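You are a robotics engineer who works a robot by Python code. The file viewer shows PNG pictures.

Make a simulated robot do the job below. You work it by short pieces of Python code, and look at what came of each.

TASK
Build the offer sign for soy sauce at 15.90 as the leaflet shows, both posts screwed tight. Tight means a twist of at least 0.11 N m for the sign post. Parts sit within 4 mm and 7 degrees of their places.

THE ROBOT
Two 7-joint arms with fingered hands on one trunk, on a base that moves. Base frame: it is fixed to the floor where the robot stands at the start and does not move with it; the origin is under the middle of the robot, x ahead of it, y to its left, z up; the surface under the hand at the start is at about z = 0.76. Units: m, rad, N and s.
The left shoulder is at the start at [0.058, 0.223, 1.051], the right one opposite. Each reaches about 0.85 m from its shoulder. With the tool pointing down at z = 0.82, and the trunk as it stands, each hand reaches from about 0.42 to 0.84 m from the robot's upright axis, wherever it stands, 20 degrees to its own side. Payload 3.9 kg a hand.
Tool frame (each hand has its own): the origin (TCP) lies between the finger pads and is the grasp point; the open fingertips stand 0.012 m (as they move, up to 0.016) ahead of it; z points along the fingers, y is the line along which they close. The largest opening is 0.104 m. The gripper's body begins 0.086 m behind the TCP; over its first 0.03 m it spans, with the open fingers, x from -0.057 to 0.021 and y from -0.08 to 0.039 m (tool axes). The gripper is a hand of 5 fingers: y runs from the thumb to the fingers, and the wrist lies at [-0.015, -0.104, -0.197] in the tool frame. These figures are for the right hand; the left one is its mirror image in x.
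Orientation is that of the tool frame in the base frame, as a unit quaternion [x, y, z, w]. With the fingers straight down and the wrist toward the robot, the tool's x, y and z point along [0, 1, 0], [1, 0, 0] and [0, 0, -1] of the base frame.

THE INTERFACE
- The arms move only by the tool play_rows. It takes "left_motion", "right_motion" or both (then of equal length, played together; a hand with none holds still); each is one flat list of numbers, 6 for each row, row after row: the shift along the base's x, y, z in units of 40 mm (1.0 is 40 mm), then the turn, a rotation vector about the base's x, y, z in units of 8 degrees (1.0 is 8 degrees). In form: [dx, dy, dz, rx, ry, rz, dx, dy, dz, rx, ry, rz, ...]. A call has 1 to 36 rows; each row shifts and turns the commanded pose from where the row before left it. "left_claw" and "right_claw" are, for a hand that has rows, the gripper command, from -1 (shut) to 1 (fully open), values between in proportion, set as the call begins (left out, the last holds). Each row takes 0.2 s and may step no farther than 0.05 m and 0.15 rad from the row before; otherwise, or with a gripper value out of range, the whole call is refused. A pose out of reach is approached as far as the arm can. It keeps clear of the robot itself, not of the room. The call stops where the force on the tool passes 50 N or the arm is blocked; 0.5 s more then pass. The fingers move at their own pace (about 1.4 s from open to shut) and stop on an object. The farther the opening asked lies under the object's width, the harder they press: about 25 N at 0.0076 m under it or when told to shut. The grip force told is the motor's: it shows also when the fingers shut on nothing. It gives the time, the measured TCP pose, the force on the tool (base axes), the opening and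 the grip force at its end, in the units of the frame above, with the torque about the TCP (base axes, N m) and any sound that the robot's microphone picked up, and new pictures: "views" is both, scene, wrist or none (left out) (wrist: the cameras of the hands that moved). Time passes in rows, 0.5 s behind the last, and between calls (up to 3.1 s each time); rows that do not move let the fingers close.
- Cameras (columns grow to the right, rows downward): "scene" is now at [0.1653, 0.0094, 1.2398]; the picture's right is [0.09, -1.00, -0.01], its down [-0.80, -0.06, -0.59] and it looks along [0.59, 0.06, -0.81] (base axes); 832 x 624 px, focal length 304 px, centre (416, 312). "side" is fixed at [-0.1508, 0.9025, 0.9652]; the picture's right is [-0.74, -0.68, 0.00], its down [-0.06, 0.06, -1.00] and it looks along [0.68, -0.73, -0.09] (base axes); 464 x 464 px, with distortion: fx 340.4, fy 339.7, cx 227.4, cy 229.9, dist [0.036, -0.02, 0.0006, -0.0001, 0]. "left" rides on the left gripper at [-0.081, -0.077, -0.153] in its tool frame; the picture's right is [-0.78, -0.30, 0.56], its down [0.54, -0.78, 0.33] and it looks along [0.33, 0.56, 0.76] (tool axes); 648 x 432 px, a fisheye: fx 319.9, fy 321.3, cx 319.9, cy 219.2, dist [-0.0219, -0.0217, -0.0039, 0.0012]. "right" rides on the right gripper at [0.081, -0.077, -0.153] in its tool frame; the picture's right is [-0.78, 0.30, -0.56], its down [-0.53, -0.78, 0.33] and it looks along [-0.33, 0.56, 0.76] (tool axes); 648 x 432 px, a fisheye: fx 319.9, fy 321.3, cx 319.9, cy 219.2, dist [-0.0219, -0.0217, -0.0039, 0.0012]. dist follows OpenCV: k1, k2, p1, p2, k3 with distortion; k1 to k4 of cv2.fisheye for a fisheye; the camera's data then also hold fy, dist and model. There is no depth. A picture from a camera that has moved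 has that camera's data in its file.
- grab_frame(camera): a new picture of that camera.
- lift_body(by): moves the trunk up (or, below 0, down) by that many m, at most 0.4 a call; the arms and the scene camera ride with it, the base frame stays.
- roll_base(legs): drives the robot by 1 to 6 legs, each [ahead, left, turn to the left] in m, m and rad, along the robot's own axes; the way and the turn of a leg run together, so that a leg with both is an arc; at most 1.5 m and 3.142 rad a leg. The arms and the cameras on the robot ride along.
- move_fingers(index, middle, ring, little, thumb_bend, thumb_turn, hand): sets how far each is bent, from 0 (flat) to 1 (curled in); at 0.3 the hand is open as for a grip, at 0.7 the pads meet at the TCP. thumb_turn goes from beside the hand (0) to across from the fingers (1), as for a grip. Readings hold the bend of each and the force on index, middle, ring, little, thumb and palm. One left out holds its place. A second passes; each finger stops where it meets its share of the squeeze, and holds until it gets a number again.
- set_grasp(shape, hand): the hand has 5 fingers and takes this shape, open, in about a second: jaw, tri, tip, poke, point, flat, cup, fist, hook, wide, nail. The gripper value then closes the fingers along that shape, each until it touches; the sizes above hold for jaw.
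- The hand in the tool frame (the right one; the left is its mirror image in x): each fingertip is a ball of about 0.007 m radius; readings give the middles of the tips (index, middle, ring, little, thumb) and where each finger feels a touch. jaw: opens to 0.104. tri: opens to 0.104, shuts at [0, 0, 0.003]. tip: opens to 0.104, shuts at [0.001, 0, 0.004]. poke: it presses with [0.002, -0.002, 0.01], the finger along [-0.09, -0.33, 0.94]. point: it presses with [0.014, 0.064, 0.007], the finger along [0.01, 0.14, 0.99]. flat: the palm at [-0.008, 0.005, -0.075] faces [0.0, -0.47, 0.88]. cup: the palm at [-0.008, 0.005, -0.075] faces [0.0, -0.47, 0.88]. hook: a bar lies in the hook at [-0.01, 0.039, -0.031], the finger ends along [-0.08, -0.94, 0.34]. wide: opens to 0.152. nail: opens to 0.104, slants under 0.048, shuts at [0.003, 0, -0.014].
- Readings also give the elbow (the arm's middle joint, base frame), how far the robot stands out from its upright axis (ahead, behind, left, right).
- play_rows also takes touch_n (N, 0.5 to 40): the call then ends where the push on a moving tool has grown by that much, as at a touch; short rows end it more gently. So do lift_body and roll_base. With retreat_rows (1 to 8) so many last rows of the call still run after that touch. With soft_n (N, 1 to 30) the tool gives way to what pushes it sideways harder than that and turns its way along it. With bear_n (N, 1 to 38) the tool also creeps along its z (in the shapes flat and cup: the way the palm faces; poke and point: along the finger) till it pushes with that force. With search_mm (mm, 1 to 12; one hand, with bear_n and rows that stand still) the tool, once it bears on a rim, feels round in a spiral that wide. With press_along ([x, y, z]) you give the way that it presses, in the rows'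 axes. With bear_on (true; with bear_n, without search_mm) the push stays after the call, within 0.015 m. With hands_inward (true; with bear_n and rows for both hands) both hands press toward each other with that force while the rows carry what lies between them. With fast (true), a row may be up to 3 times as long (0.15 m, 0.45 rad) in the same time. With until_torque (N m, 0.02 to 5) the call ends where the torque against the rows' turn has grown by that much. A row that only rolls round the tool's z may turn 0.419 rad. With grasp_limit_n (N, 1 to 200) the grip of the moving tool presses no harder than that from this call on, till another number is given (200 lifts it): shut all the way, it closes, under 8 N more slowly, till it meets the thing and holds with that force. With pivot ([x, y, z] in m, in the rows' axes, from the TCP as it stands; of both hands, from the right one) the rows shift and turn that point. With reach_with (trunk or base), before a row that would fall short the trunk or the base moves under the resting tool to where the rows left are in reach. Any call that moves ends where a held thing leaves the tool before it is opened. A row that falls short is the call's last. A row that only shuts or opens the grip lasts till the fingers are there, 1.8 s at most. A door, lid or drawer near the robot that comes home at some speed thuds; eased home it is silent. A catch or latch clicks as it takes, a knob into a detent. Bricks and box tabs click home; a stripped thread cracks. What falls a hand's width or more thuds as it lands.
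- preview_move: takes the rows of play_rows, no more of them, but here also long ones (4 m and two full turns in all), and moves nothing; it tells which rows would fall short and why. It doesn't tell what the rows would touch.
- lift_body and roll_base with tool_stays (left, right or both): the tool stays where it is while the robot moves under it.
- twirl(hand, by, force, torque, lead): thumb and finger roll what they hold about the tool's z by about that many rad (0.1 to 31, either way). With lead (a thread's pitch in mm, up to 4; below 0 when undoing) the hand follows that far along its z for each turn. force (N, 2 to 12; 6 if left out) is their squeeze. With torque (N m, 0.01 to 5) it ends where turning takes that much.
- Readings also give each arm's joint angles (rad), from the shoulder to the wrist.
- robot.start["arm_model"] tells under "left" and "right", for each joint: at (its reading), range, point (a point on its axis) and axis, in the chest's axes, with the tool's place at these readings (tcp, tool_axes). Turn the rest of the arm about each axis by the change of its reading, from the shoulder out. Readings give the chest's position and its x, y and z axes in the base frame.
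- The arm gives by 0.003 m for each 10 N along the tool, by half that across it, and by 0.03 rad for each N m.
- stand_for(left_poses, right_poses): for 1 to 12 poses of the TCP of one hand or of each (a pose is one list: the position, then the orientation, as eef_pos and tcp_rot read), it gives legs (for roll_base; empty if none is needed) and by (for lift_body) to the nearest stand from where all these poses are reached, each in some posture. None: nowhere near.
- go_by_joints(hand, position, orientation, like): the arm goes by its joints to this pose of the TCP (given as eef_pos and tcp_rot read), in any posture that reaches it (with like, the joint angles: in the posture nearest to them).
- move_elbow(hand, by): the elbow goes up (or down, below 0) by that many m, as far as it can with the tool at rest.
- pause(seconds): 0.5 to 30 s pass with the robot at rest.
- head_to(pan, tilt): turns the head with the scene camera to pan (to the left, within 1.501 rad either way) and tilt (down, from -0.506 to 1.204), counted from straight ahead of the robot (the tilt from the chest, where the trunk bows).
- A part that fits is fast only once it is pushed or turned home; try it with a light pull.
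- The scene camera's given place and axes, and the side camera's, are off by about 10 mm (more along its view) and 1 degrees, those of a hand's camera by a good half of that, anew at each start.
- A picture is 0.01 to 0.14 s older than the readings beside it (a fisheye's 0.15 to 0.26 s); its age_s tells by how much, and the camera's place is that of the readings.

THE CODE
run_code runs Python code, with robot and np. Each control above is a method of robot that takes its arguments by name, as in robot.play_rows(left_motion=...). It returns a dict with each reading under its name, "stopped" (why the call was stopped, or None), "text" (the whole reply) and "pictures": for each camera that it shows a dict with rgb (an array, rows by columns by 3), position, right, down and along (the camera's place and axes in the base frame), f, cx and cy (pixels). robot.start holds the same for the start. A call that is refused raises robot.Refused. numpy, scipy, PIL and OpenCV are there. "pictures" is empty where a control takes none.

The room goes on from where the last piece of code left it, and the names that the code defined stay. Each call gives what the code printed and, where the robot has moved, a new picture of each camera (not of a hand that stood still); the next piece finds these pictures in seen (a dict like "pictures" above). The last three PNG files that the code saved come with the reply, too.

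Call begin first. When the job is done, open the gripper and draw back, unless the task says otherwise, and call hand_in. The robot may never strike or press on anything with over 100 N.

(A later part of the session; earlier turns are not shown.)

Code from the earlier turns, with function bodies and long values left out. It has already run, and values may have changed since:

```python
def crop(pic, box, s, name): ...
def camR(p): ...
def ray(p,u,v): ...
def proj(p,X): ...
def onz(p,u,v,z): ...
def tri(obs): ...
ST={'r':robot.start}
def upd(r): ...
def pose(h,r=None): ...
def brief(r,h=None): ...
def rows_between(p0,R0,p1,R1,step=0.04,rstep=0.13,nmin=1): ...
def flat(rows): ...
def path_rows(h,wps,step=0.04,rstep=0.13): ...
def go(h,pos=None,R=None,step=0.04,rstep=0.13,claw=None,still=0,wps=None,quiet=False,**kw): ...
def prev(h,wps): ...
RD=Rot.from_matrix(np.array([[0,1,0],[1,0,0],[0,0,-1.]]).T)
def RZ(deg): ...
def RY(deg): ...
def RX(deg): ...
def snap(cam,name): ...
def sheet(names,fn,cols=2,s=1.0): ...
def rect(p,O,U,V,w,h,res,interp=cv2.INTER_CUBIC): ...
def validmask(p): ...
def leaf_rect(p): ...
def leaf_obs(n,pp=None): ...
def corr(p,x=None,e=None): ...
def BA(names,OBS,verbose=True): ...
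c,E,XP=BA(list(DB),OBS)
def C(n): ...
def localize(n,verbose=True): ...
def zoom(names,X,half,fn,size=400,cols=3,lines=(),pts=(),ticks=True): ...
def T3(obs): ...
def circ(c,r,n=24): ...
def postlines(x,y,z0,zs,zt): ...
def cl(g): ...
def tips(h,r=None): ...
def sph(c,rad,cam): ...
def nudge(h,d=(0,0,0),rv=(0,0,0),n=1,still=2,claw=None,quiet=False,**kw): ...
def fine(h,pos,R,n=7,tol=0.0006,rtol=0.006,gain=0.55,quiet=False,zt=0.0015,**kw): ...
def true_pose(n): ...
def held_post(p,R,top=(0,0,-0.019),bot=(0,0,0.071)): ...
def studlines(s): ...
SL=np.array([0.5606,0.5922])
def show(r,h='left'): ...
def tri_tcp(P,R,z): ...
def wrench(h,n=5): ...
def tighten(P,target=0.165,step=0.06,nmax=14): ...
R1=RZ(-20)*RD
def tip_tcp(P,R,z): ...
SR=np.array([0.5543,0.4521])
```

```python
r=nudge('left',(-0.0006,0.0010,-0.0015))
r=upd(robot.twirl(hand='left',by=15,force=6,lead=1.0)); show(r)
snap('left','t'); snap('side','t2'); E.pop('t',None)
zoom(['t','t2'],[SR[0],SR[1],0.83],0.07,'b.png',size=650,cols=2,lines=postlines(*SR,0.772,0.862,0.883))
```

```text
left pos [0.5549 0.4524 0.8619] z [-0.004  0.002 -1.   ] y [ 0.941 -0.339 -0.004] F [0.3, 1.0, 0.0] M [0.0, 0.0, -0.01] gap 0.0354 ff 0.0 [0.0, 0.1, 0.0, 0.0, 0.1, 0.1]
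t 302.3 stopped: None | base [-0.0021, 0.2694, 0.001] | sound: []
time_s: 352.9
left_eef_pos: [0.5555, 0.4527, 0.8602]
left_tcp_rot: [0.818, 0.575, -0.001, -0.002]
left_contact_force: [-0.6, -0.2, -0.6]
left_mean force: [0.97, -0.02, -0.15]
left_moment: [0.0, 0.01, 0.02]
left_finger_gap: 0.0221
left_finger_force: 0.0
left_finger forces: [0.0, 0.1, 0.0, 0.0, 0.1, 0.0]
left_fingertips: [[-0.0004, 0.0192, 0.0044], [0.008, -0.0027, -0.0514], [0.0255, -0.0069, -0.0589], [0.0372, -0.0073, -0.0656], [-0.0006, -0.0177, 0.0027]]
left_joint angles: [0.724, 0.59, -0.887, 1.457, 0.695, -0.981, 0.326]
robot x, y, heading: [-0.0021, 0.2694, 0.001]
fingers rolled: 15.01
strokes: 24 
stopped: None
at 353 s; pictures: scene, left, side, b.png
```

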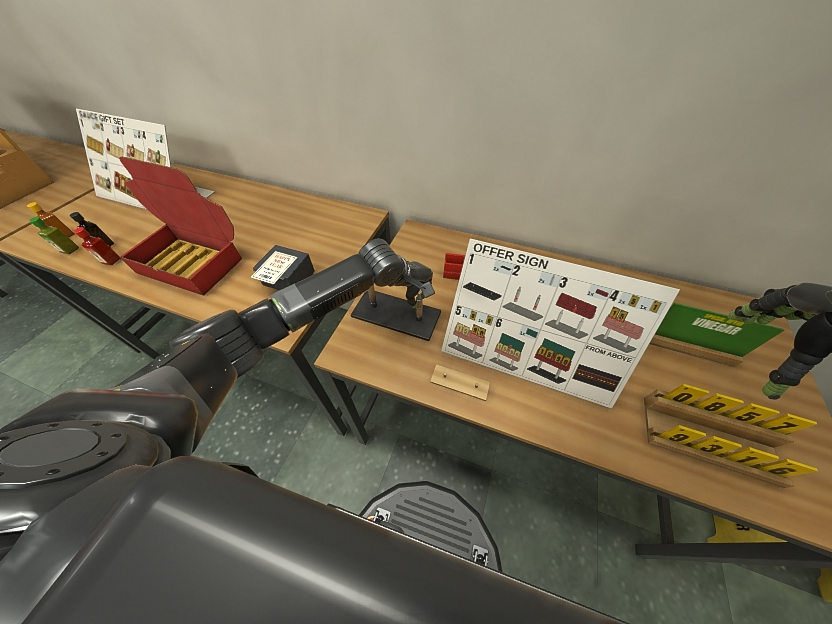

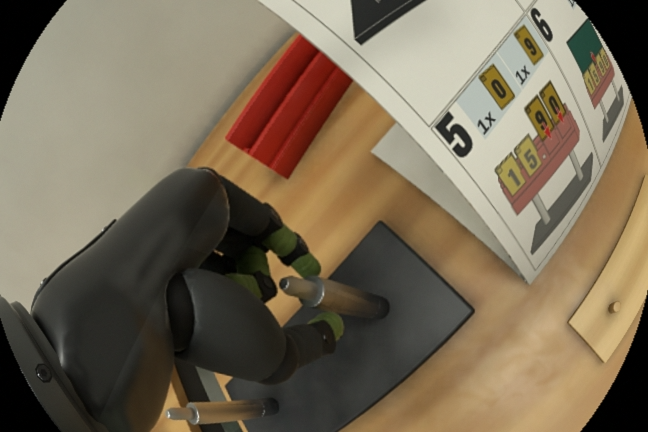

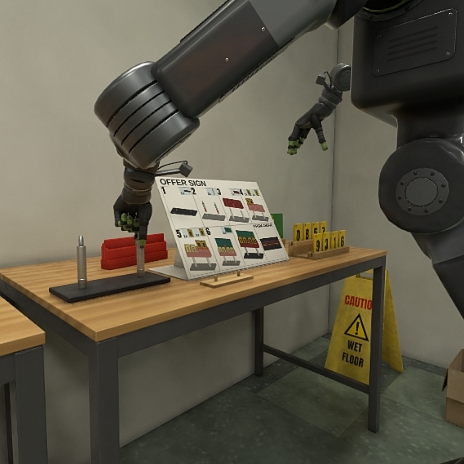

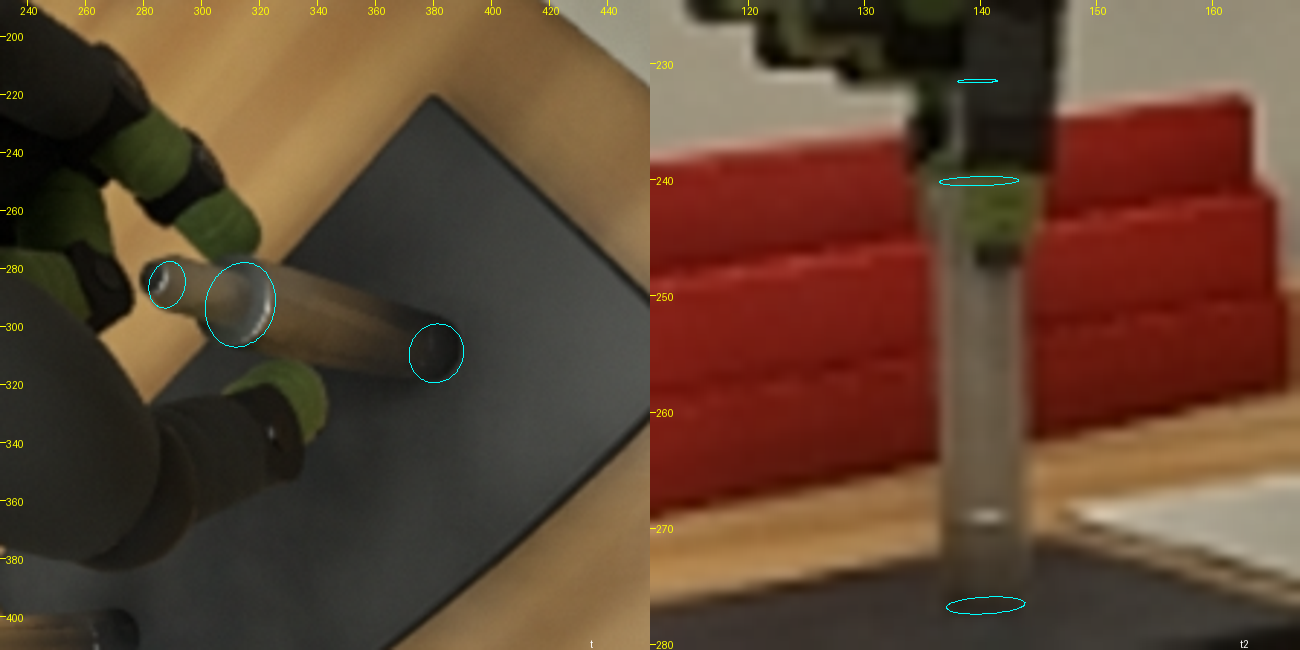

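```python
r=upd(robot.twirl(hand='left',by=8,force=6,lead=1.0)); show(r)
snap('left','t'); snap('side','t2'); E.pop('t',None)
zoom(['t','t2'],[SR[0],SR[1],0.83],0.07,'b.png',size=650,cols=2,lines=postlines(*SR,0.772,0.862,0.883))
```

```text
time_s: 405.4
left_eef_pos: [0.5449, 0.4536, 0.8625]
left_tcp_rot: [0.999, -0.041, 0.0, -0.003]
left_contact_force: [-2.1, 0.5, 0.5]
left_mean force: [-3.68, -0.02, 0.08]
left_moment: [0.01, 0.03, 0.01]
left_finger_gap: 0.0039
left_finger_force: 8.6
left_finger forces: [0.0, 0.1, 0.1, 0.0, 0.1, 0.0]
left_fingertips: [[-0.0019, 0.0023, 0.0029], [0.0079, -0.0038, -0.0542], [0.0251, -0.0067, -0.0619], [0.0356, -0.0067, -0.067], [-0.0012, -0.0072, 0.0021]]
left_joint angles: [0.979, 0.407, -0.885, 0.799, 1.546, -1.395, -1.51]
robot x, y, heading: [-0.0021, 0.2694, 0.001]
fingers rolled: 7.522
strokes: 11
stopped: the grip shut on nothing 
stopped: the grip shut on nothing
at 405 s; pictures: scene, left, side, b.png
```

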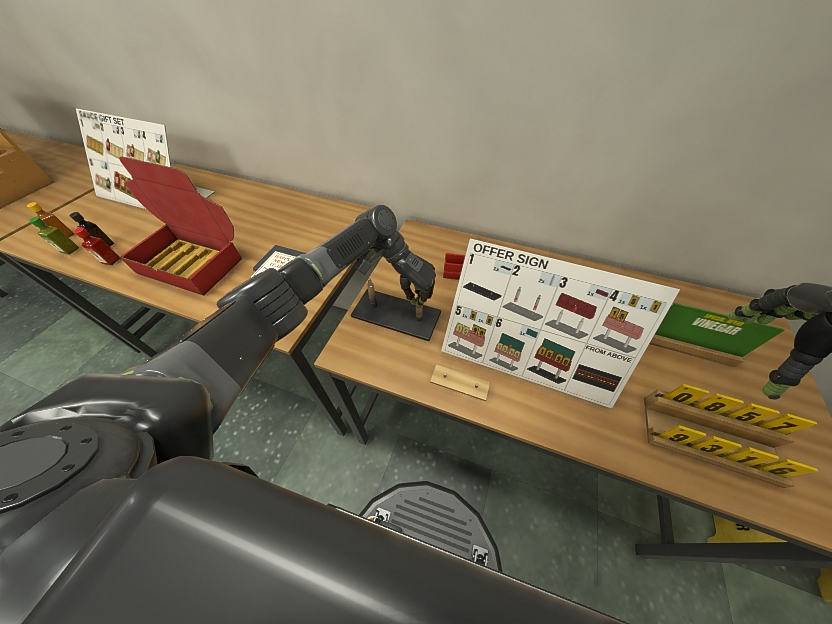

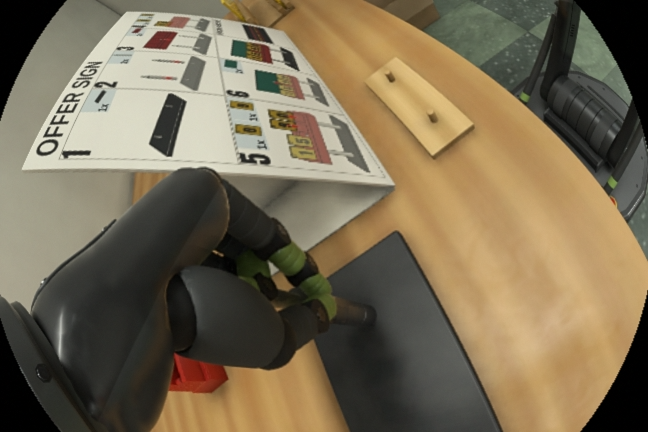

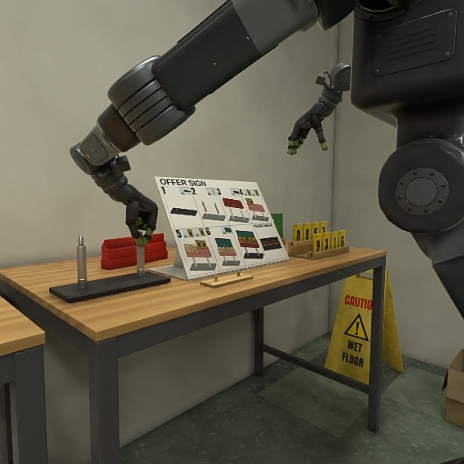

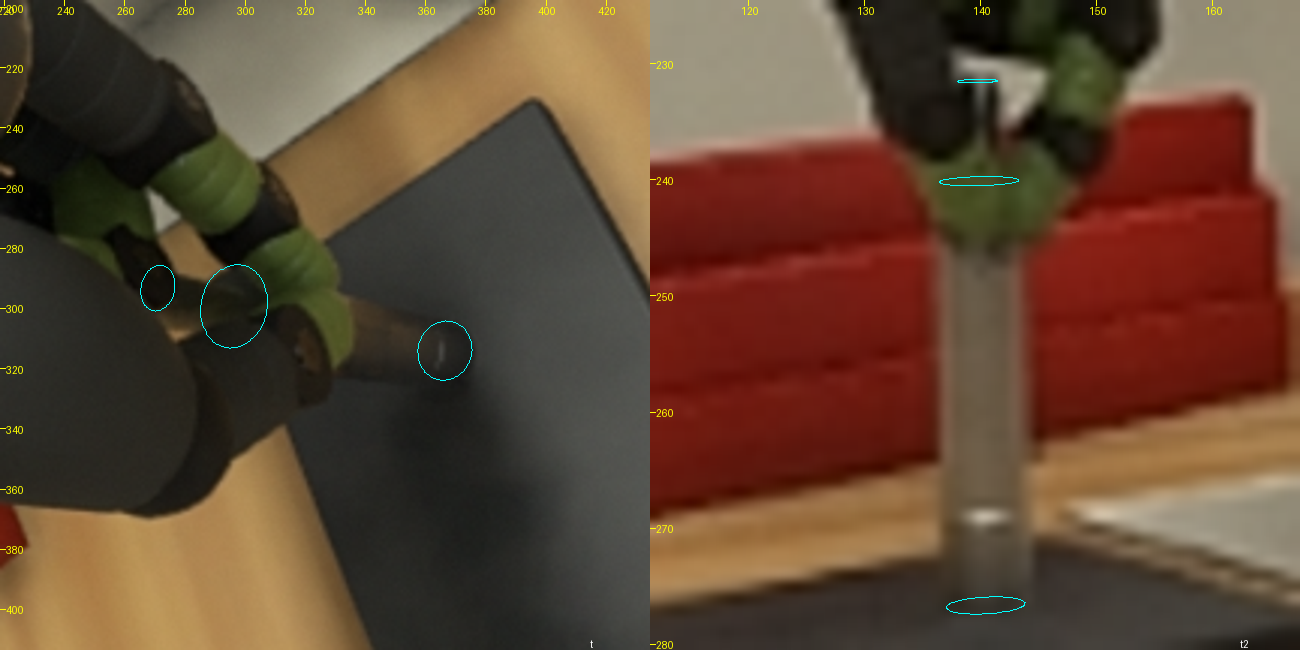

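```python
r=nudge('left',claw=cl(0.036),still=3)
r=nudge('left',(0,0.003,0.06),n=5,still=1)
R0=RZ(5)*RD
r=go('left',[0.55,0.46,0.925],R0,step=0.02,still=1)
r=upd(robot.set_grasp(shape='tri',hand='left'))
r=go('left',tri_tcp(SR,R0,0.91),R0,claw=cl(0.045),step=0.02,still=3)
snap('scene','t3'); localize('t3')
r=go('left',tri_tcp(SR,R0,0.843),R0,step=0.006,touch_n=3,still=2)
r=fine('left',tri_tcp(SR,R0,0.843),R0,n=2,tol=0.0008,rtol=0.008)
snap('left','t'); snap('side','t2'); E.pop('t',None)
zoom(['t','t2'],[SR[0],SR[1],0.83],0.06,'b.png',size=650,cols=2,lines=held_post(*pose('left'),top=(0,-0.0018,-0.019),bot=(0,-0.0018,0.071)))
```

```text
left pos [0.5464 0.4514 0.8628] z [ 0.     0.006 -1.   ] y [-0.082 -0.997 -0.006] F [0.3, -0.1, -0.3] M [0.02, 0.02, 0.02] gap 0.0366 ff 0.1 [0.0, 0.3, 0.0, 0.0, 0.0, 0.0]
t 407.0 stopped: None | base [-0.0021, 0.2694, 0.001] | sound: []
left pos [0.5425 0.4573 0.923 ] z [ 0.     0.006 -1.   ] y [-0.082 -0.997 -0.006] F [0.0, 0.5, -0.2] M [0.0, 0.02, 0.01] gap 0.0366 ff 0.0 [0.0, 0.1, 0.0, 0.0, 0.1, 0.0]
t 408.4 stopped: None | base [-0.0021, 0.2694, 0.001] | sound: []
left pos [0.5516 0.4562 0.9243] z [ 0.004  0.004 -1.   ] y [0.996 0.092 0.004] F [-0.1, -0.6, 0.3] M [-0.02, -0.01, -0.01] gap 0.037 ff 0.1 [0.1, 0.0, 0.0, 0.1, 0.0, 0.0]
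t 411.7 stopped: None | base [-0.0021, 0.2694, 0.001] | sound: []
left pos [0.5569 0.4554 0.9098] z [ 0.003  0.006 -1.   ] y [0.996 0.086 0.003] F [-0.2, 1.1, 0.3] M [-0.02, -0.03, -0.01] gap 0.0458 ff 0.1 [0.0, 0.1, 0.1, 0.0, 0.0, 0.0]
t 414.0 stopped: None | base [-0.0021, 0.2694, 0.001] | sound: []
t3 69 e [-0.7  0.5 -0.2  0.3  0.3  0.4] rms 0.04
left pos [0.5564 0.4508 0.8438] z [ 0.004 -0.001 -1.   ] y [0.996 0.088 0.004] F [0.3, 0.2, -0.2] M [0.03, 0.0, 0.01] gap 0.0441 ff 0.1 [0.0, 0.0, 0.1, 0.0, 0.0, 0.1]
t 417.2 stopped: None | base [-0.0021, 0.2694, 0.001] | sound: []
  err [-0.3  1.8 -0.8] [ 1.2  4.3 -0.5]
  err [ 0.3 -0.8  0.2] [ 3.1 -5.5 -0.5]
left pos [0.5558 0.4532 0.8427] z [-0.006 -0.003 -1.   ] y [ 0.996  0.088 -0.006] F [-0.4, -0.6, -0.1] M [0.0, 0.0, -0.02] gap 0.0441 ff 0.0 [0.0, 0.0, 0.1, 0.1, 0.0, 0.0]
t 418.8 stopped: None | base [-0.0021, 0.2694, 0.001] | sound: []
at 419 s; pictures: scene, left, side, b.png
```

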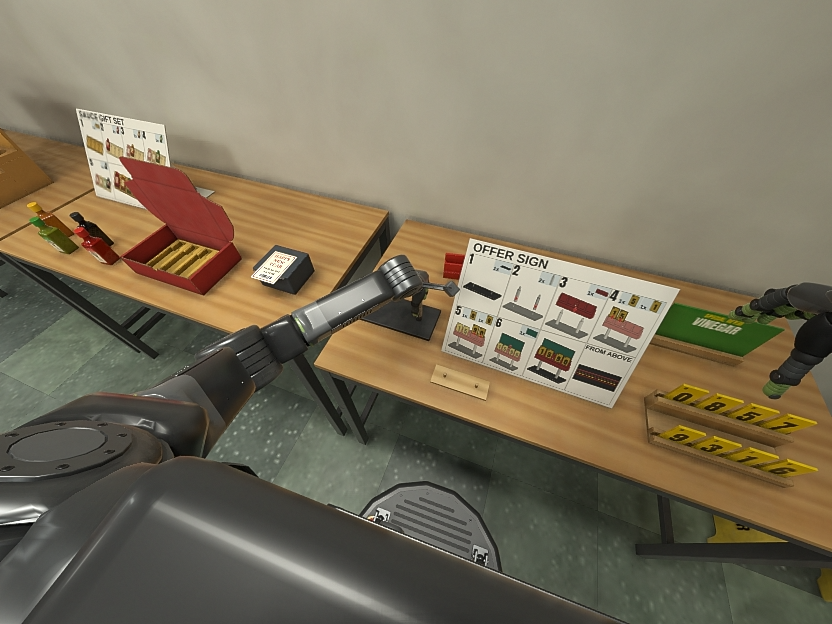

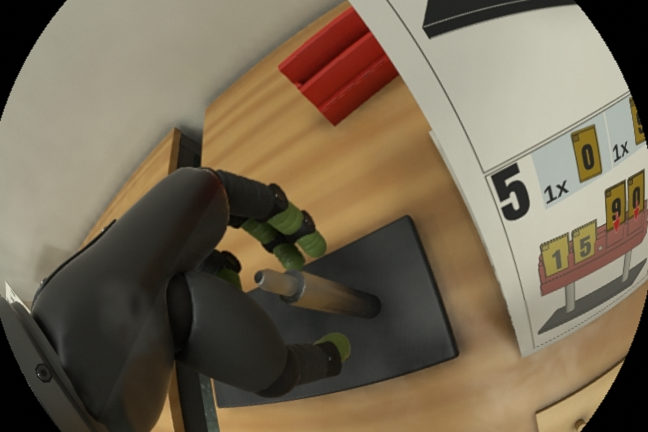

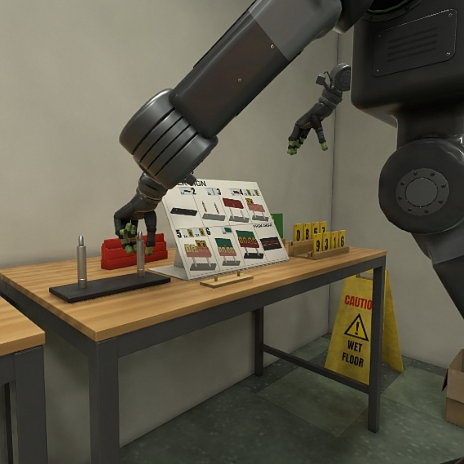

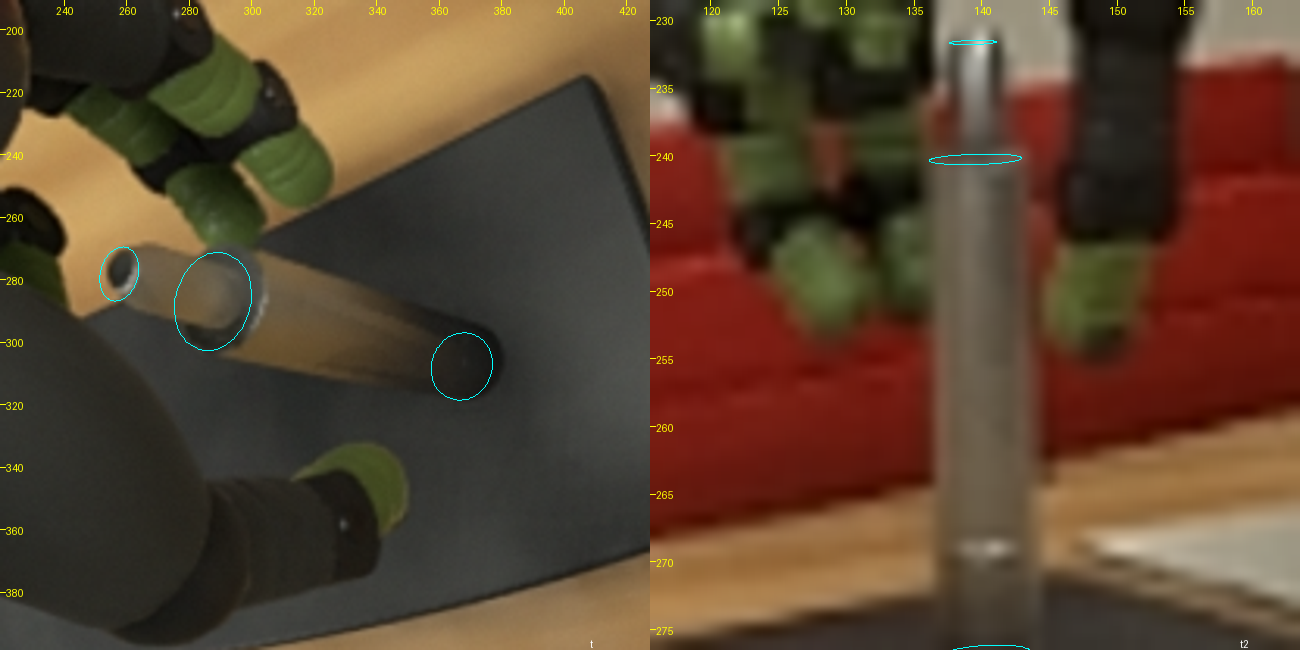

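```python
r=nudge('left',(-0.0005,-0.0011,0))
r=nudge('left',claw=-1,still=3,grasp_limit_n=28); print(r['left_fingertips'])
print('gripped',wrench('left',8), ST['r']['left_finger forces'])
tighten(SR,target=0.175,nmax=10)
print(wrench('left',10))
```

```text
left pos [0.5544 0.452  0.8424] z [-0.006 -0.003 -1.   ] y [ 0.996  0.088 -0.006] F [-0.3, -1.0, -0.7] M [0.03, 0.01, -0.02] gap 0.0441 ff 0.1 [0.1, 0.1, 0.0, 0.1, 0.0, 0.0]
t 419.5 stopped: None | base [-0.0021, 0.2694, 0.001] | sound: []
left pos [0.5539 0.4543 0.842 ] z [-0.004 -0.002 -1.   ] y [ 0.996  0.088 -0.004] F [0.0, 2.5, 0.8] M [-0.02, -0.08, -0.1] gap 0.0058 ff 25.2 [22.2, 22.3, 0.1, 0.1, 20.9, 0.1]
t 422.4 stopped: None | base [-0.0021, 0.2694, 0.001] | sound: []
[[-0.0079, 0.0122, 0.0056], [0.0101, 0.003, 0.0009], [0.0246, -0.0058, -0.0644], [0.0366, -0.0057, -0.0701], [-0.0011, -0.012, 0.0018]]
gripped (array([-5.1813,  3.7712,  1.07  ]), array([-0.0838, -0.0412, -0.06  ])) [22.8, 34.0, 0.0, 0.1, 20.4, 0.0]
0 yaw 1.6 F [-7.   3.3  0.8] Mz 0.06 about post 0.064 [19.3, 28.3, 0.1, 0.0, 21.3, 0.0] None []
1 yaw -1.6 F [-5.7  4.7  0.1] Mz 0.088 about post 0.088 [16.6, 26.2, 0.0, 0.0, 20.4, 0.1] None []
2 yaw -5.6 F [-7.6  5.9  1.9] Mz -0.09 about post -0.094 [10.8, 15.7, 0.0, 0.0, 22.4, 0.1] None []
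3 yaw -8.5 F [-7.6  7.2  2.6] Mz -0.02 about post -0.022 [32.4, 39.6, 0.1, 0.0, 24.9, 0.1] None []
4 yaw -12.2 F [-7.9  6.7  3.3] Mz 0.03 about post 0.03 [21.6, 31.7, 0.0, 0.1, 26.3, 0.0] None []
5 yaw -15.5 F [-9.4  5.5  1.6] Mz 0.03 about post 0.026 [10.0, 17.7, 0.1, 0.0, 24.8, 0.0] None []
6 yaw -18.8 F [-10.6   7.3   3.2] Mz 0.038 about post 0.042 [28.4, 33.8, 0.0, 0.1, 24.3, 0.0] None []
7 yaw -22.0 F [-10.1   7.3   3. ] Mz 0.045 about post 0.054 [27.4, 31.7, 0.1, 0.0, 24.8, 0.1] None []
8 yaw -25.4 F [-10.2   8.9   4.1] Mz 0.053 about post 0.052 [26.3, 31.1, 0.0, 0.1, 25.9, 0.1] None []
(array([-10.32 ,   8.983,   3.998]), array([-0.407,  0.168,  0.07 ]))
at 456 s; pictures: scene, left, side
```

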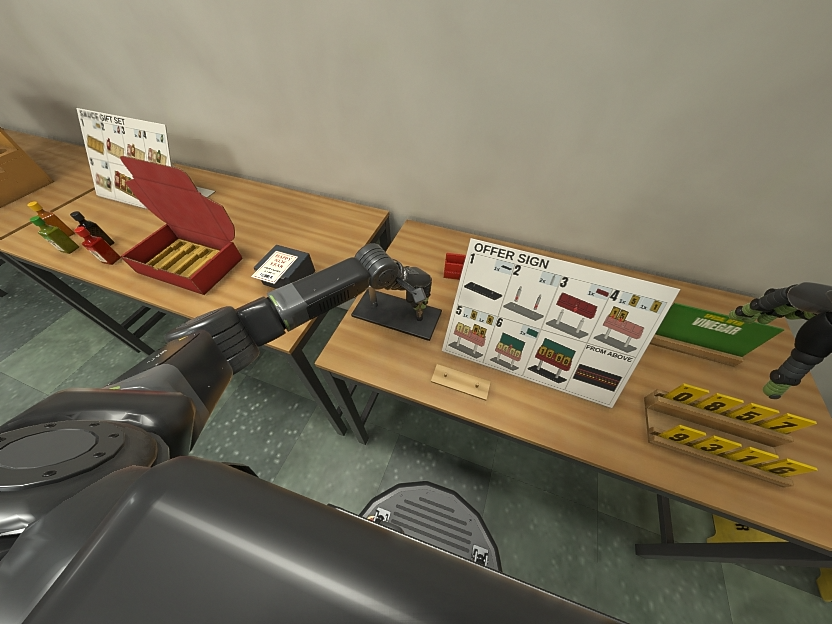

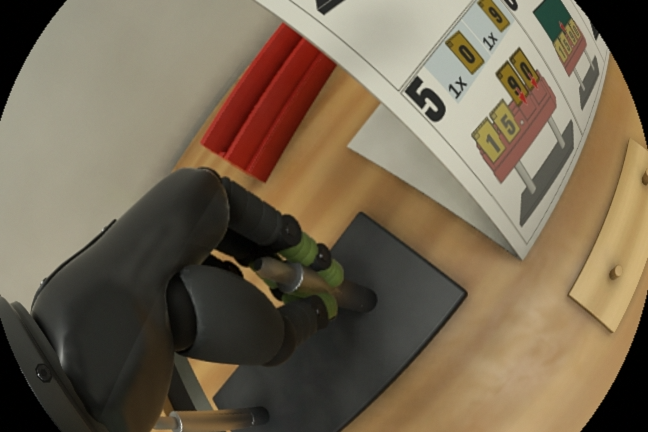

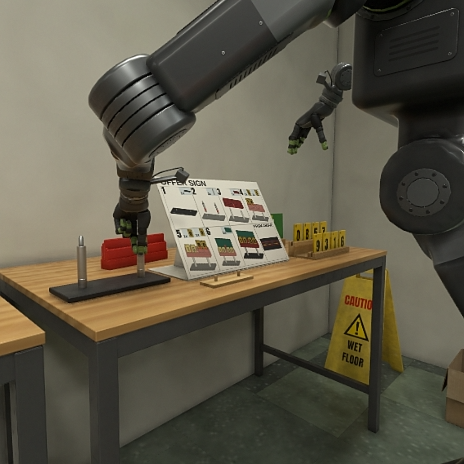

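```python
r=nudge('left',claw=cl(0.045),still=4); print(r['left_fingertips'])
r=nudge('left',(0,0,0.06),n=5,still=1)
R0=RZ(10)*RD
r=go('left',tri_tcp(SR,R0,0.91),R0,step=0.02,still=3)
r=go('left',tri_tcp(SR,R0,0.91),R0,step=0.02,still=3)
snap('left','t'); snap('side','t2'); snap('scene','t3'); E.pop('t',None); localize('t'); localize('t3')
pls=postlines(*SR,0.772,0.862,0.883)+postlines(*SL,0.772,0.862,0.883)
zoom(['t','t2'],[0.557,0.5,0.83],0.12,'b.png',size=750,cols=2,lines=pls)
```

```text
left pos [0.5494 0.4561 0.8418] z [-0.026 -0.031 -0.999] y [ 0.906 -0.423 -0.01 ] F [0.2, 0.4, -0.7] M [0.0, 0.03, 0.01] gap 0.0459 ff 0.0 [0.0, 0.1, 0.0, 0.0, 0.0, 0.0]
t 459.5 stopped: None | base [-0.0021, 0.2694, 0.001] | sound: []
[[-0.0089, 0.0294, 0.0044], [0.0099, 0.03, 0.0034], [0.0252, -0.0073, -0.0564], [0.037, -0.0085, -0.0613], [-0.0001, -0.0311, 0.0028]]
left pos [0.5552 0.4522 0.9041] z [-0.006 -0.006 -1.   ] y [ 0.899 -0.438 -0.003] F [0.1, 0.4, 0.3] M [-0.03, -0.02, -0.03] gap 0.0459 ff 0.1 [0.0, 0.1, 0.0, 0.0, 0.0, 0.0]
t 461.0 stopped: None | base [-0.0021, 0.2694, 0.001] | sound: []
left pos [0.5554 0.4516 0.9096] z [-0.     0.006 -1.   ] y [0.985 0.175 0.   ] F [-0.3, -0.3, 0.3] M [-0.01, 0.01, 0.03] gap 0.0459 ff 0.0 [0.0, 0.0, 0.0, 0.1, 0.0, 0.0]
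t 462.7 stopped: None | base [-0.0021, 0.2694, 0.001] | sound: []
left pos [0.5562 0.4528 0.909 ] z [ 0.002 -0.001 -1.   ] y [0.985 0.173 0.001] F [-1.0, 0.0, 0.3] M [-0.04, 0.02, 0.03] gap 0.0459 ff 0.1 [0.1, 0.1, 0.0, 0.0, 0.0, 0.0]
t 463.6 stopped: None | base [-0.0021, 0.2694, 0.001] | sound: []
t 7 e [-0.8  1.6 -0.6  0.9  1.3  0.8] rms 0.1
t3 68 e [-0.7  0.6 -0.2  0.3  0.3  0.4] rms 0.04
at 464 s; pictures: scene, left, side, b.png
```

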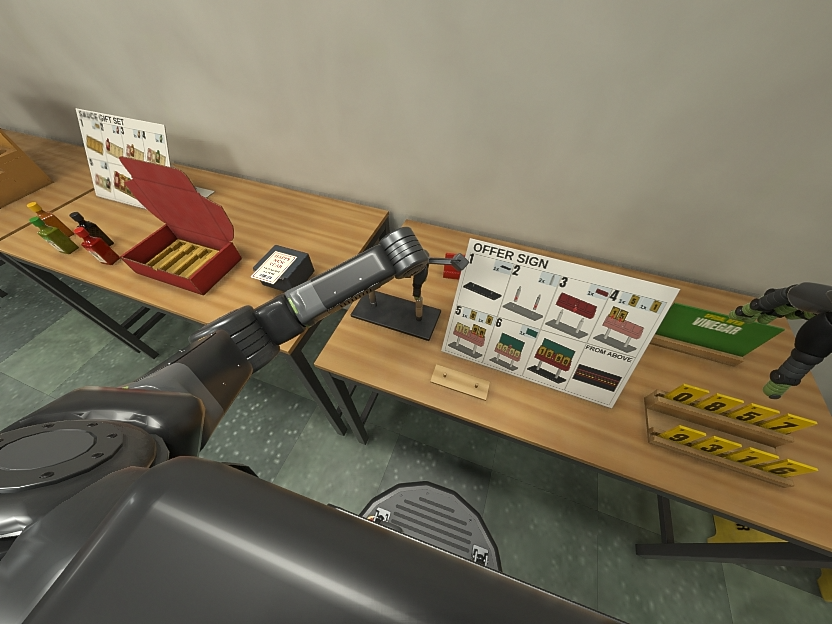

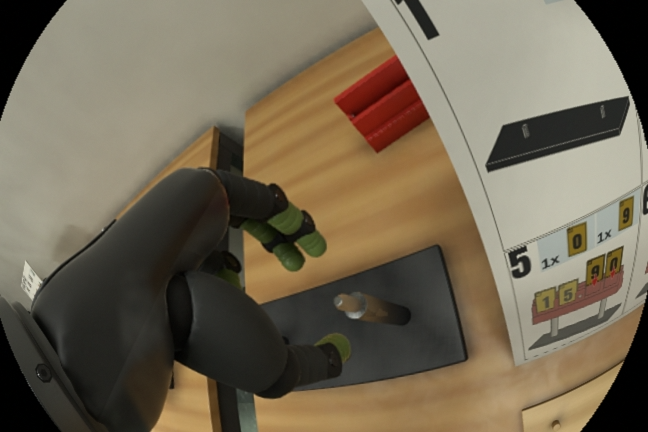

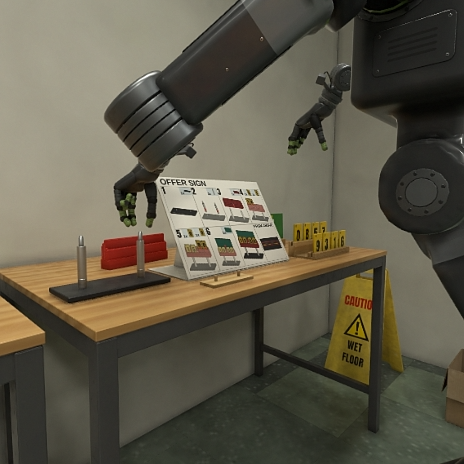

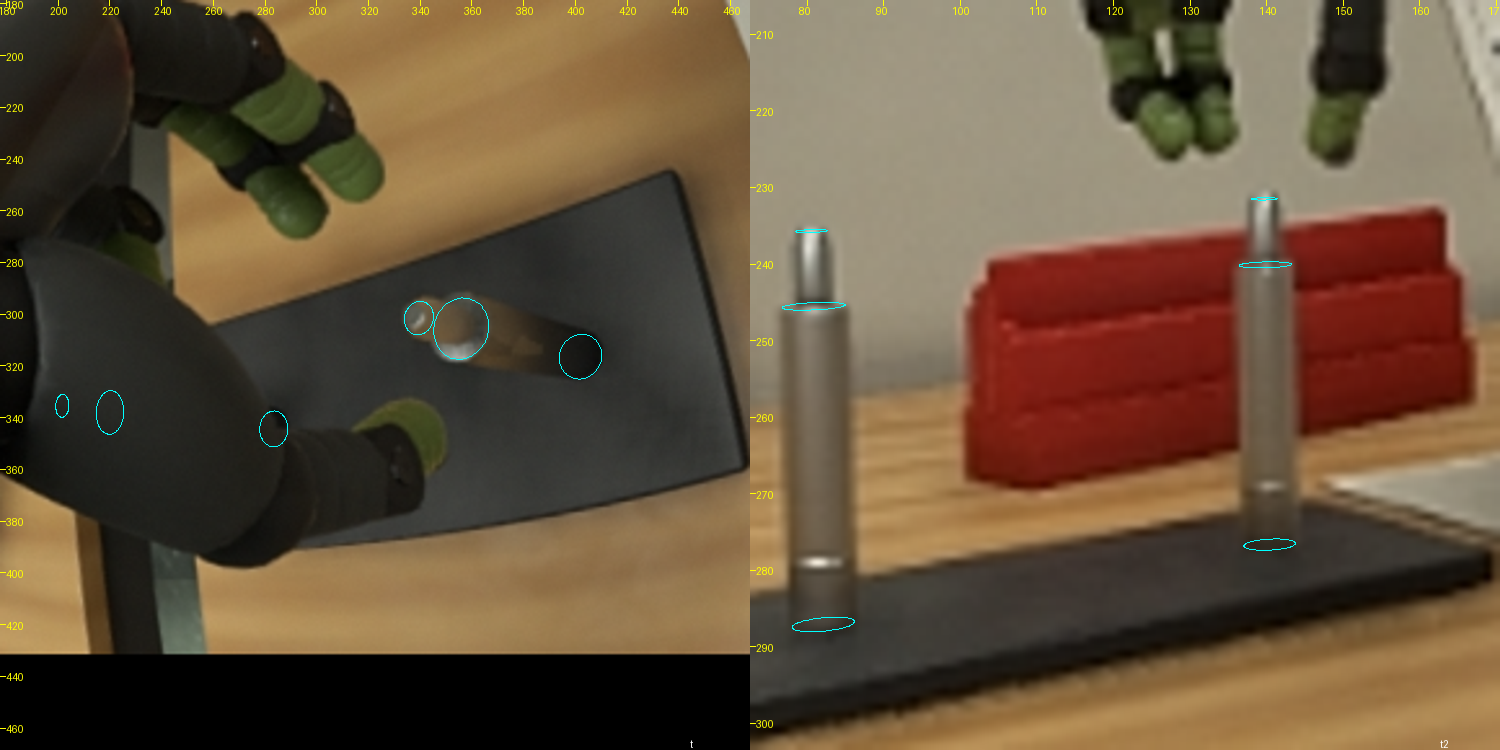

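```python
def tri_tcp(P,R,z,oy=-0.0008): 
    o=R.apply([-0.0002,oy,0]); return np.array([P[0]-o[0],P[1]-o[1],z])
R0=RZ(5)*RD
r=go('left',tri_tcp(SR,R0,0.843),R0,step=0.006,touch_n=3,still=2)
r=fine('left',tri_tcp(SR,R0,0.843),R0,n=3,tol=0.0007,rtol=0.008)
r=nudge('left',claw=-1,still=3,grasp_limit_n=17); print(r['left_fingertips'])
print('gripped',wrench('left',5), ST['r']['left_finger forces'], ST['r']['left_fingertips'])
def tighten(P,target=0.165,step=0.06,nmax=14):
    for i in range(nmax):
        p,R=pose('left'); piv=R.apply([-0.0002,-0.0008,0])
        r=nudge('left',rv=(0,0,-step),n=1,still=1,quiet=True,pivot=[float(piv[0]),float(piv[1]),0])
        F,M=wrench('left',4); p,R=pose('left')
        d=np.array([P[0]-p[0],P[1]-p[1],0]); Mp=M-np.cross(d,F)
        y=R.as_matrix()[:,1]; ft=np.array(ST['r']['left_fingertips'])
        print(i,'yaw',np.degrees(np.arctan2(y[1],y[0])).round(1),'F',F.round(1),'Mz',M[2].round(3),'about post',Mp[2].round(3),ST['r']['left_finger forces'],(ft[[0,1,4],:2]*1000).round(1).tolist(),r['stopped'],[l for l in r['text'].split('\n') if 'sound' in l])
        if Mp[2]>target or r['stopped'] or np.linalg.norm(F)>9 or min(ft[0,1],ft[1,1])<0.004: break
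tighten(SR,target=0.175,nmax=9)
```

```text
left pos [0.5536 0.4523 0.8435] z [-0.007  0.004 -1.   ] y [ 0.996  0.092 -0.007] F [0.1, -0.2, -0.1] M [0.01, -0.02, 0.0] gap 0.0459 ff 0.1 [0.0, 0.0, 0.0, 0.1, 0.0, 0.1]
t 466.9 stopped: None | base [-0.0021, 0.2694, 0.001] | sound: []
  err [ 1.5  0.1 -0.5] [-3.9 -7.2 -4.7]
  err [-1.2  0.4  0.4] [2.6 5.8 3.8]
  err [-0.9  0.6  0.5] [4.1 4.4 3.8]
left pos [0.5538 0.453  0.8445] z [-0.     0.003 -1.   ] y [0.996 0.086 0.   ] F [0.7, 0.3, -0.1] M [-0.02, -0.05, -0.04] gap 0.0459 ff 0.0 [0.0, 0.1, 0.0, 0.0, 0.0, 0.0]
t 469.1 stopped: None | base [-0.0021, 0.2694, 0.001] | sound: []
left pos [0.5527 0.4536 0.8426] z [-0.     0.003 -1.   ] y [0.996 0.089 0.   ] F [0.9, 2.3, 0.3] M [-0.01, -0.05, 0.0] gap 0.0096 ff 17.5 [8.9, 8.1, 0.0, 0.1, 13.6, 0.0]
t 471.7 stopped: None | base [-0.0021, 0.2694, 0.001] | sound: []
[[-0.009, 0.014, 0.0045], [0.009, 0.008, 0.0042], [0.0244, -0.0072, -0.0637], [0.036, -0.007, -0.068], [-0.0003, -0.0112, 0.0014]]
gripped (array([ 0.2  ,  2.228, -0.01 ]), array([ 0.034, -0.032,  0.006])) [10.9, 14.9, 0.0, 0.1, 13.7, 0.0] [[-0.0089, 0.0143, 0.0038], [0.0082, 0.008, 0.0044], [0.0247, -0.0041, -0.0664], [0.038, -0.0055, -0.0716], [-0.0009, -0.0116, 0.0019]]
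0 yaw 1.8 F [-0.2  3.4  0. ] Mz 0.03 about post 0.027 [9.2, 7.8, 0.0, 0.1, 13.6, 0.0] [[-7.9, 13.8], [10.1, 6.6], [-0.2, -11.6]] None []
1 yaw -1.6 F [-0.7  2.9  0.1] Mz 0.092 about post 0.092 [9.0, 8.4, 0.0, 0.0, 12.7, 0.0] [[-7.9, 13.8], [9.7, 6.8], [-0.2, -11.6]] None []
2 yaw -5.1 F [0.8 3.  0. ] Mz 0.105 about post 0.101 [10.5, 8.9, 0.1, 0.1, 13.2, 0.0] [[-7.9, 13.8], [10.3, 5.8], [-0.2, -11.6]] None []
3 yaw -8.4 F [0.3 3.8 0.2] Mz 0.105 about post 0.107 [10.4, 12.6, 0.0, 0.0, 13.3, 0.0] [[-7.9, 13.8], [9.0, 5.1], [-0.2, -11.6]] None []
4 yaw -12.0 F [-0.6  4.  -0. ] Mz 0.115 about post 0.121 [10.9, 11.6, 0.0, 0.0, 13.6, 0.1] [[-7.9, 13.8], [9.1, 6.2], [-0.2, -11.6]] None []
5 yaw -15.1 F [1.1 4.5 0.6] Mz 0.12 about post 0.121 [10.1, 11.0, 0.0, 0.0, 13.3, 0.0] [[-8.9, 13.9], [9.4, 6.4], [-0.2, -11.6]] None []
6 yaw -18.7 F [2.8 5.2 0. ] Mz 0.057 about post 0.059 [12.9, 3.2, 0.1, 0.0, 16.1, 0.0] [[-9.4, 14.0], [9.0, 3.9], [2.4, -10.1]] None []
at 493 s; pictures: scene, left, side
```

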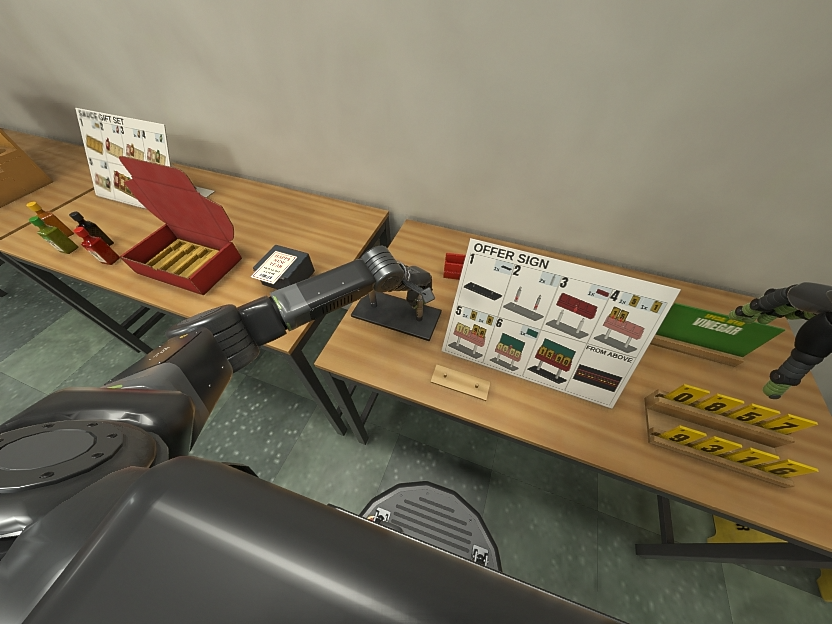

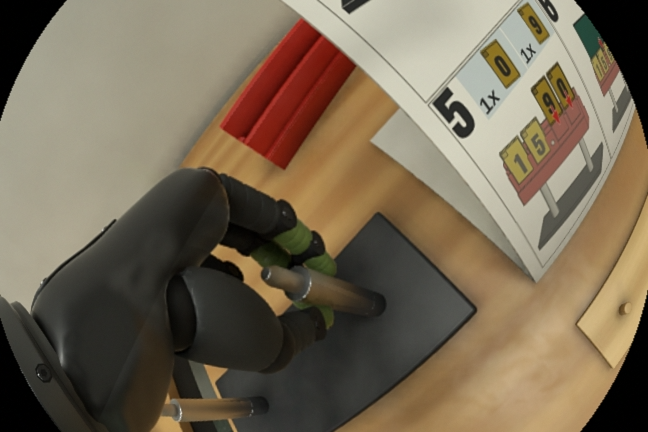

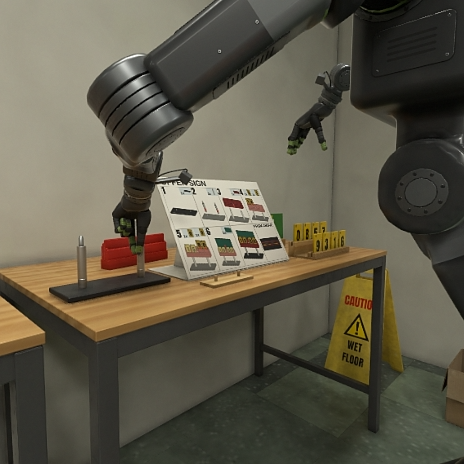

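```python
def asym():
    ft=np.array(ST['r']['left_fingertips']); return ft[0,1]-ft[1,1], ft
r=nudge('left',claw=cl(0.04),still=3)
R0=RZ(5)*RD
G=tri_tcp(SR,R0,0.843,oy=-0.0005)+R0.apply([-0.002,0,0])
r=go('left',G,R0,still=3); r=fine('left',G,R0,n=2,tol=0.0007,rtol=0.01)
def centre(force,tries=4,want=-0.0005):
    for k in range(tries):
        r=nudge('left',claw=-1,still=3,grasp_limit_n=force,quiet=True)
        a,ft=asym(); F=np.array(r['left_mean force']); p,R=pose('left')
        print('asym',round(a*1000,1),'F',F,r['left_finger forces'],(ft[[0,1,4],:2]*1000).round(1).tolist(),p)
        if abs(a-want)<0.0013: return True
        r=nudge('left',claw=cl(0.022),still=2,quiet=True)
        r=nudge('left',R.apply([-(a-want)/2.2,0,0]),still=2,quiet=True)
    return False
print(centre(9))
```

```text
left pos [0.5573 0.4563 0.8438] z [ 0.003  0.01  -1.   ] y [ 0.948 -0.32  -0.   ] F [0.6, 0.4, 0.4] M [-0.02, -0.01, -0.01] gap 0.0407 ff 0.1 [0.1, 0.0, 0.0, 0.0, 0.0, 0.0]
t 495.7 stopped: None | base [-0.0021, 0.2694, 0.001] | sound: []
left pos [0.5524 0.4475 0.8426] z [-0.006 -0.003 -1.   ] y [ 0.997  0.083 -0.006] F [0.3, -0.7, -0.1] M [-0.01, 0.02, -0.01] gap 0.0407 ff 0.1 [0.0, 0.0, 0.1, 0.0, 0.0, 0.0]
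t 497.2 stopped: None | base [-0.0021, 0.2694, 0.001] | sound: []
  err [2.6 2.9 0.4] [ 3.1 -5.5  3.8]
  err [ 1.5  0.9 -0.6] [ 5.9 -5.4  6.6]
left pos [0.554  0.4497 0.8437] z [ 0.006  0.    -1.   ] y [0.997 0.081 0.006] F [-0.8, -0.8, 0.3] M [0.01, -0.03, -0.01] gap 0.0407 ff 0.1 [0.0, 0.1, 0.1, 0.0, 0.0, 0.1]
t 498.6 stopped: None | base [-0.0021, 0.2694, 0.001] | sound: []
asym -2.4 F [ 0.66 -0.1   0.23] [3.2, 3.7, 0.1, 0.0, 4.9, 0.0] [[-9.5, 11.4], [9.1, 13.8], [0.1, -13.1]] [0.5535 0.449  0.8425]
asym -1.3 F [ 1.4  -0.16 -0.04] [5.6, 5.0, 0.1, 0.0, 6.6, 0.0] [[-8.6, 12.1], [8.8, 13.4], [-0.2, -13.9]] [0.5554 0.4508 0.8416]
True
at 506 s; pictures: scene, left, side
```

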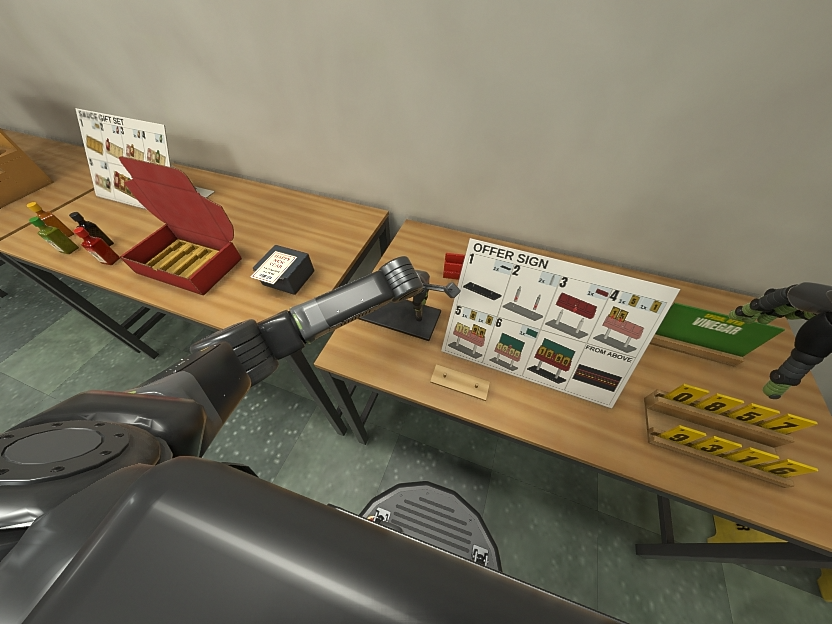

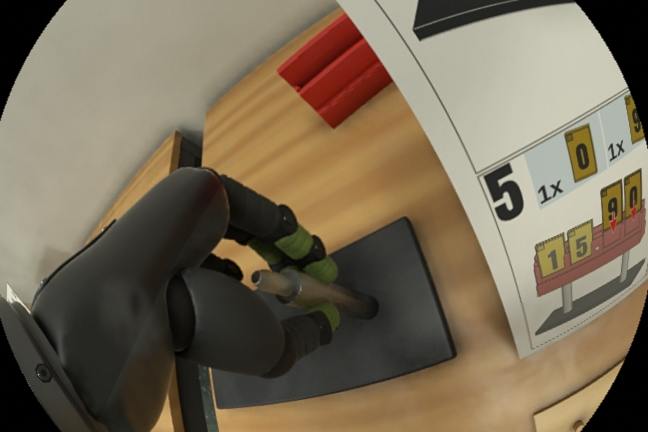

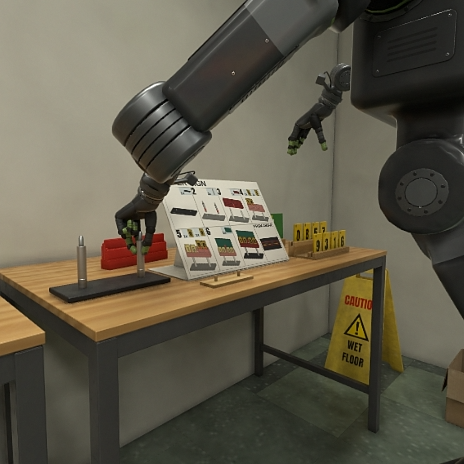

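```python
r=nudge('left',claw=-1,still=3,grasp_limit_n=25)
print('gripped',wrench('left',5), ST['r']['left_finger forces'], asym()[0])
def tighten(P,target=0.175,step=0.05,nmax=14):
    for i in range(nmax):
        p,R=pose('left'); a,ft=asym()
        sh=R.apply([float(np.clip(-(a+0.0005)/5,-0.0005,0.0005)),0,0]); sh[2]=0
        r=nudge('left',sh,rv=(0,0,-step),n=1,still=1,quiet=True)
        F,M=wrench('left',4); p,R=pose('left')
        d=np.array([P[0]-p[0],P[1]-p[1],0]); Mp=M-np.cross(d,F)
        y=R.as_matrix()[:,1]; a,ft=asym()
        print(i,'yaw',np.degrees(np.arctan2(y[1],y[0])).round(1),'F',F.round(1),'Mz',M[2].round(3),'about post',Mp[2].round(3),ST['r']['left_finger forces'],(ft[[0,1,4],:2]*1000).round(1).tolist(),r['stopped'],[l for l in r['text'].split('\n') if 'sound' in l])
        if Mp[2]>target or r['stopped'] or np.linalg.norm(F)>9 or min(ft[0,1],ft[1,1])<0.004: break
tighten(SR,nmax=9)
print(wrench('left',10))
```

```text
left pos [0.5548 0.4501 0.8407] z [ 0.006  0.    -1.   ] y [0.997 0.081 0.006] F [1.6, -1.5, 0.5] M [0.01, -0.03, -0.03] gap 0.0099 ff 25.0 [14.9, 13.1, 0.0, 0.0, 20.8, 0.1]
t 507.0 stopped: None | base [-0.0021, 0.2694, 0.001] | sound: []
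gripped (array([ 1.888, -2.09 , -0.042]), array([ 0.002, -0.07 , -0.036])) [14.6, 13.7, 0.0, 0.0, 21.0, 0.1] -0.0014000000000000002
0 yaw 2.1 F [ 1.3 -1.  -0. ] Mz 0.01 about post 0.012 [10.8, 12.8, 0.0, 0.0, 14.2, 0.0] [[-9.5, 10.0], [8.8, 11.5], [-0.3, -12.3]] None []
1 yaw -0.6 F [0.6 0.4 0.1] Mz 0.042 about post 0.044 [6.9, 9.0, 0.0, 0.0, 14.5, 0.1] [[-10.2, 9.9], [10.5, 12.5], [-0.2, -11.9]] None []
2 yaw -3.5 F [-0.1 -4.5  0.2] Mz 0.002 about post 0.007 [19.8, 21.4, 0.0, 0.0, 18.9, 0.0] [[-8.3, 3.6], [5.0, 15.6], [0.4, -10.2]] None []
(array([ 0.075, -6.247, -0.005]), array([-0.026, -0.029, -0.128]))
at 523 s; pictures: scene, left, side
```

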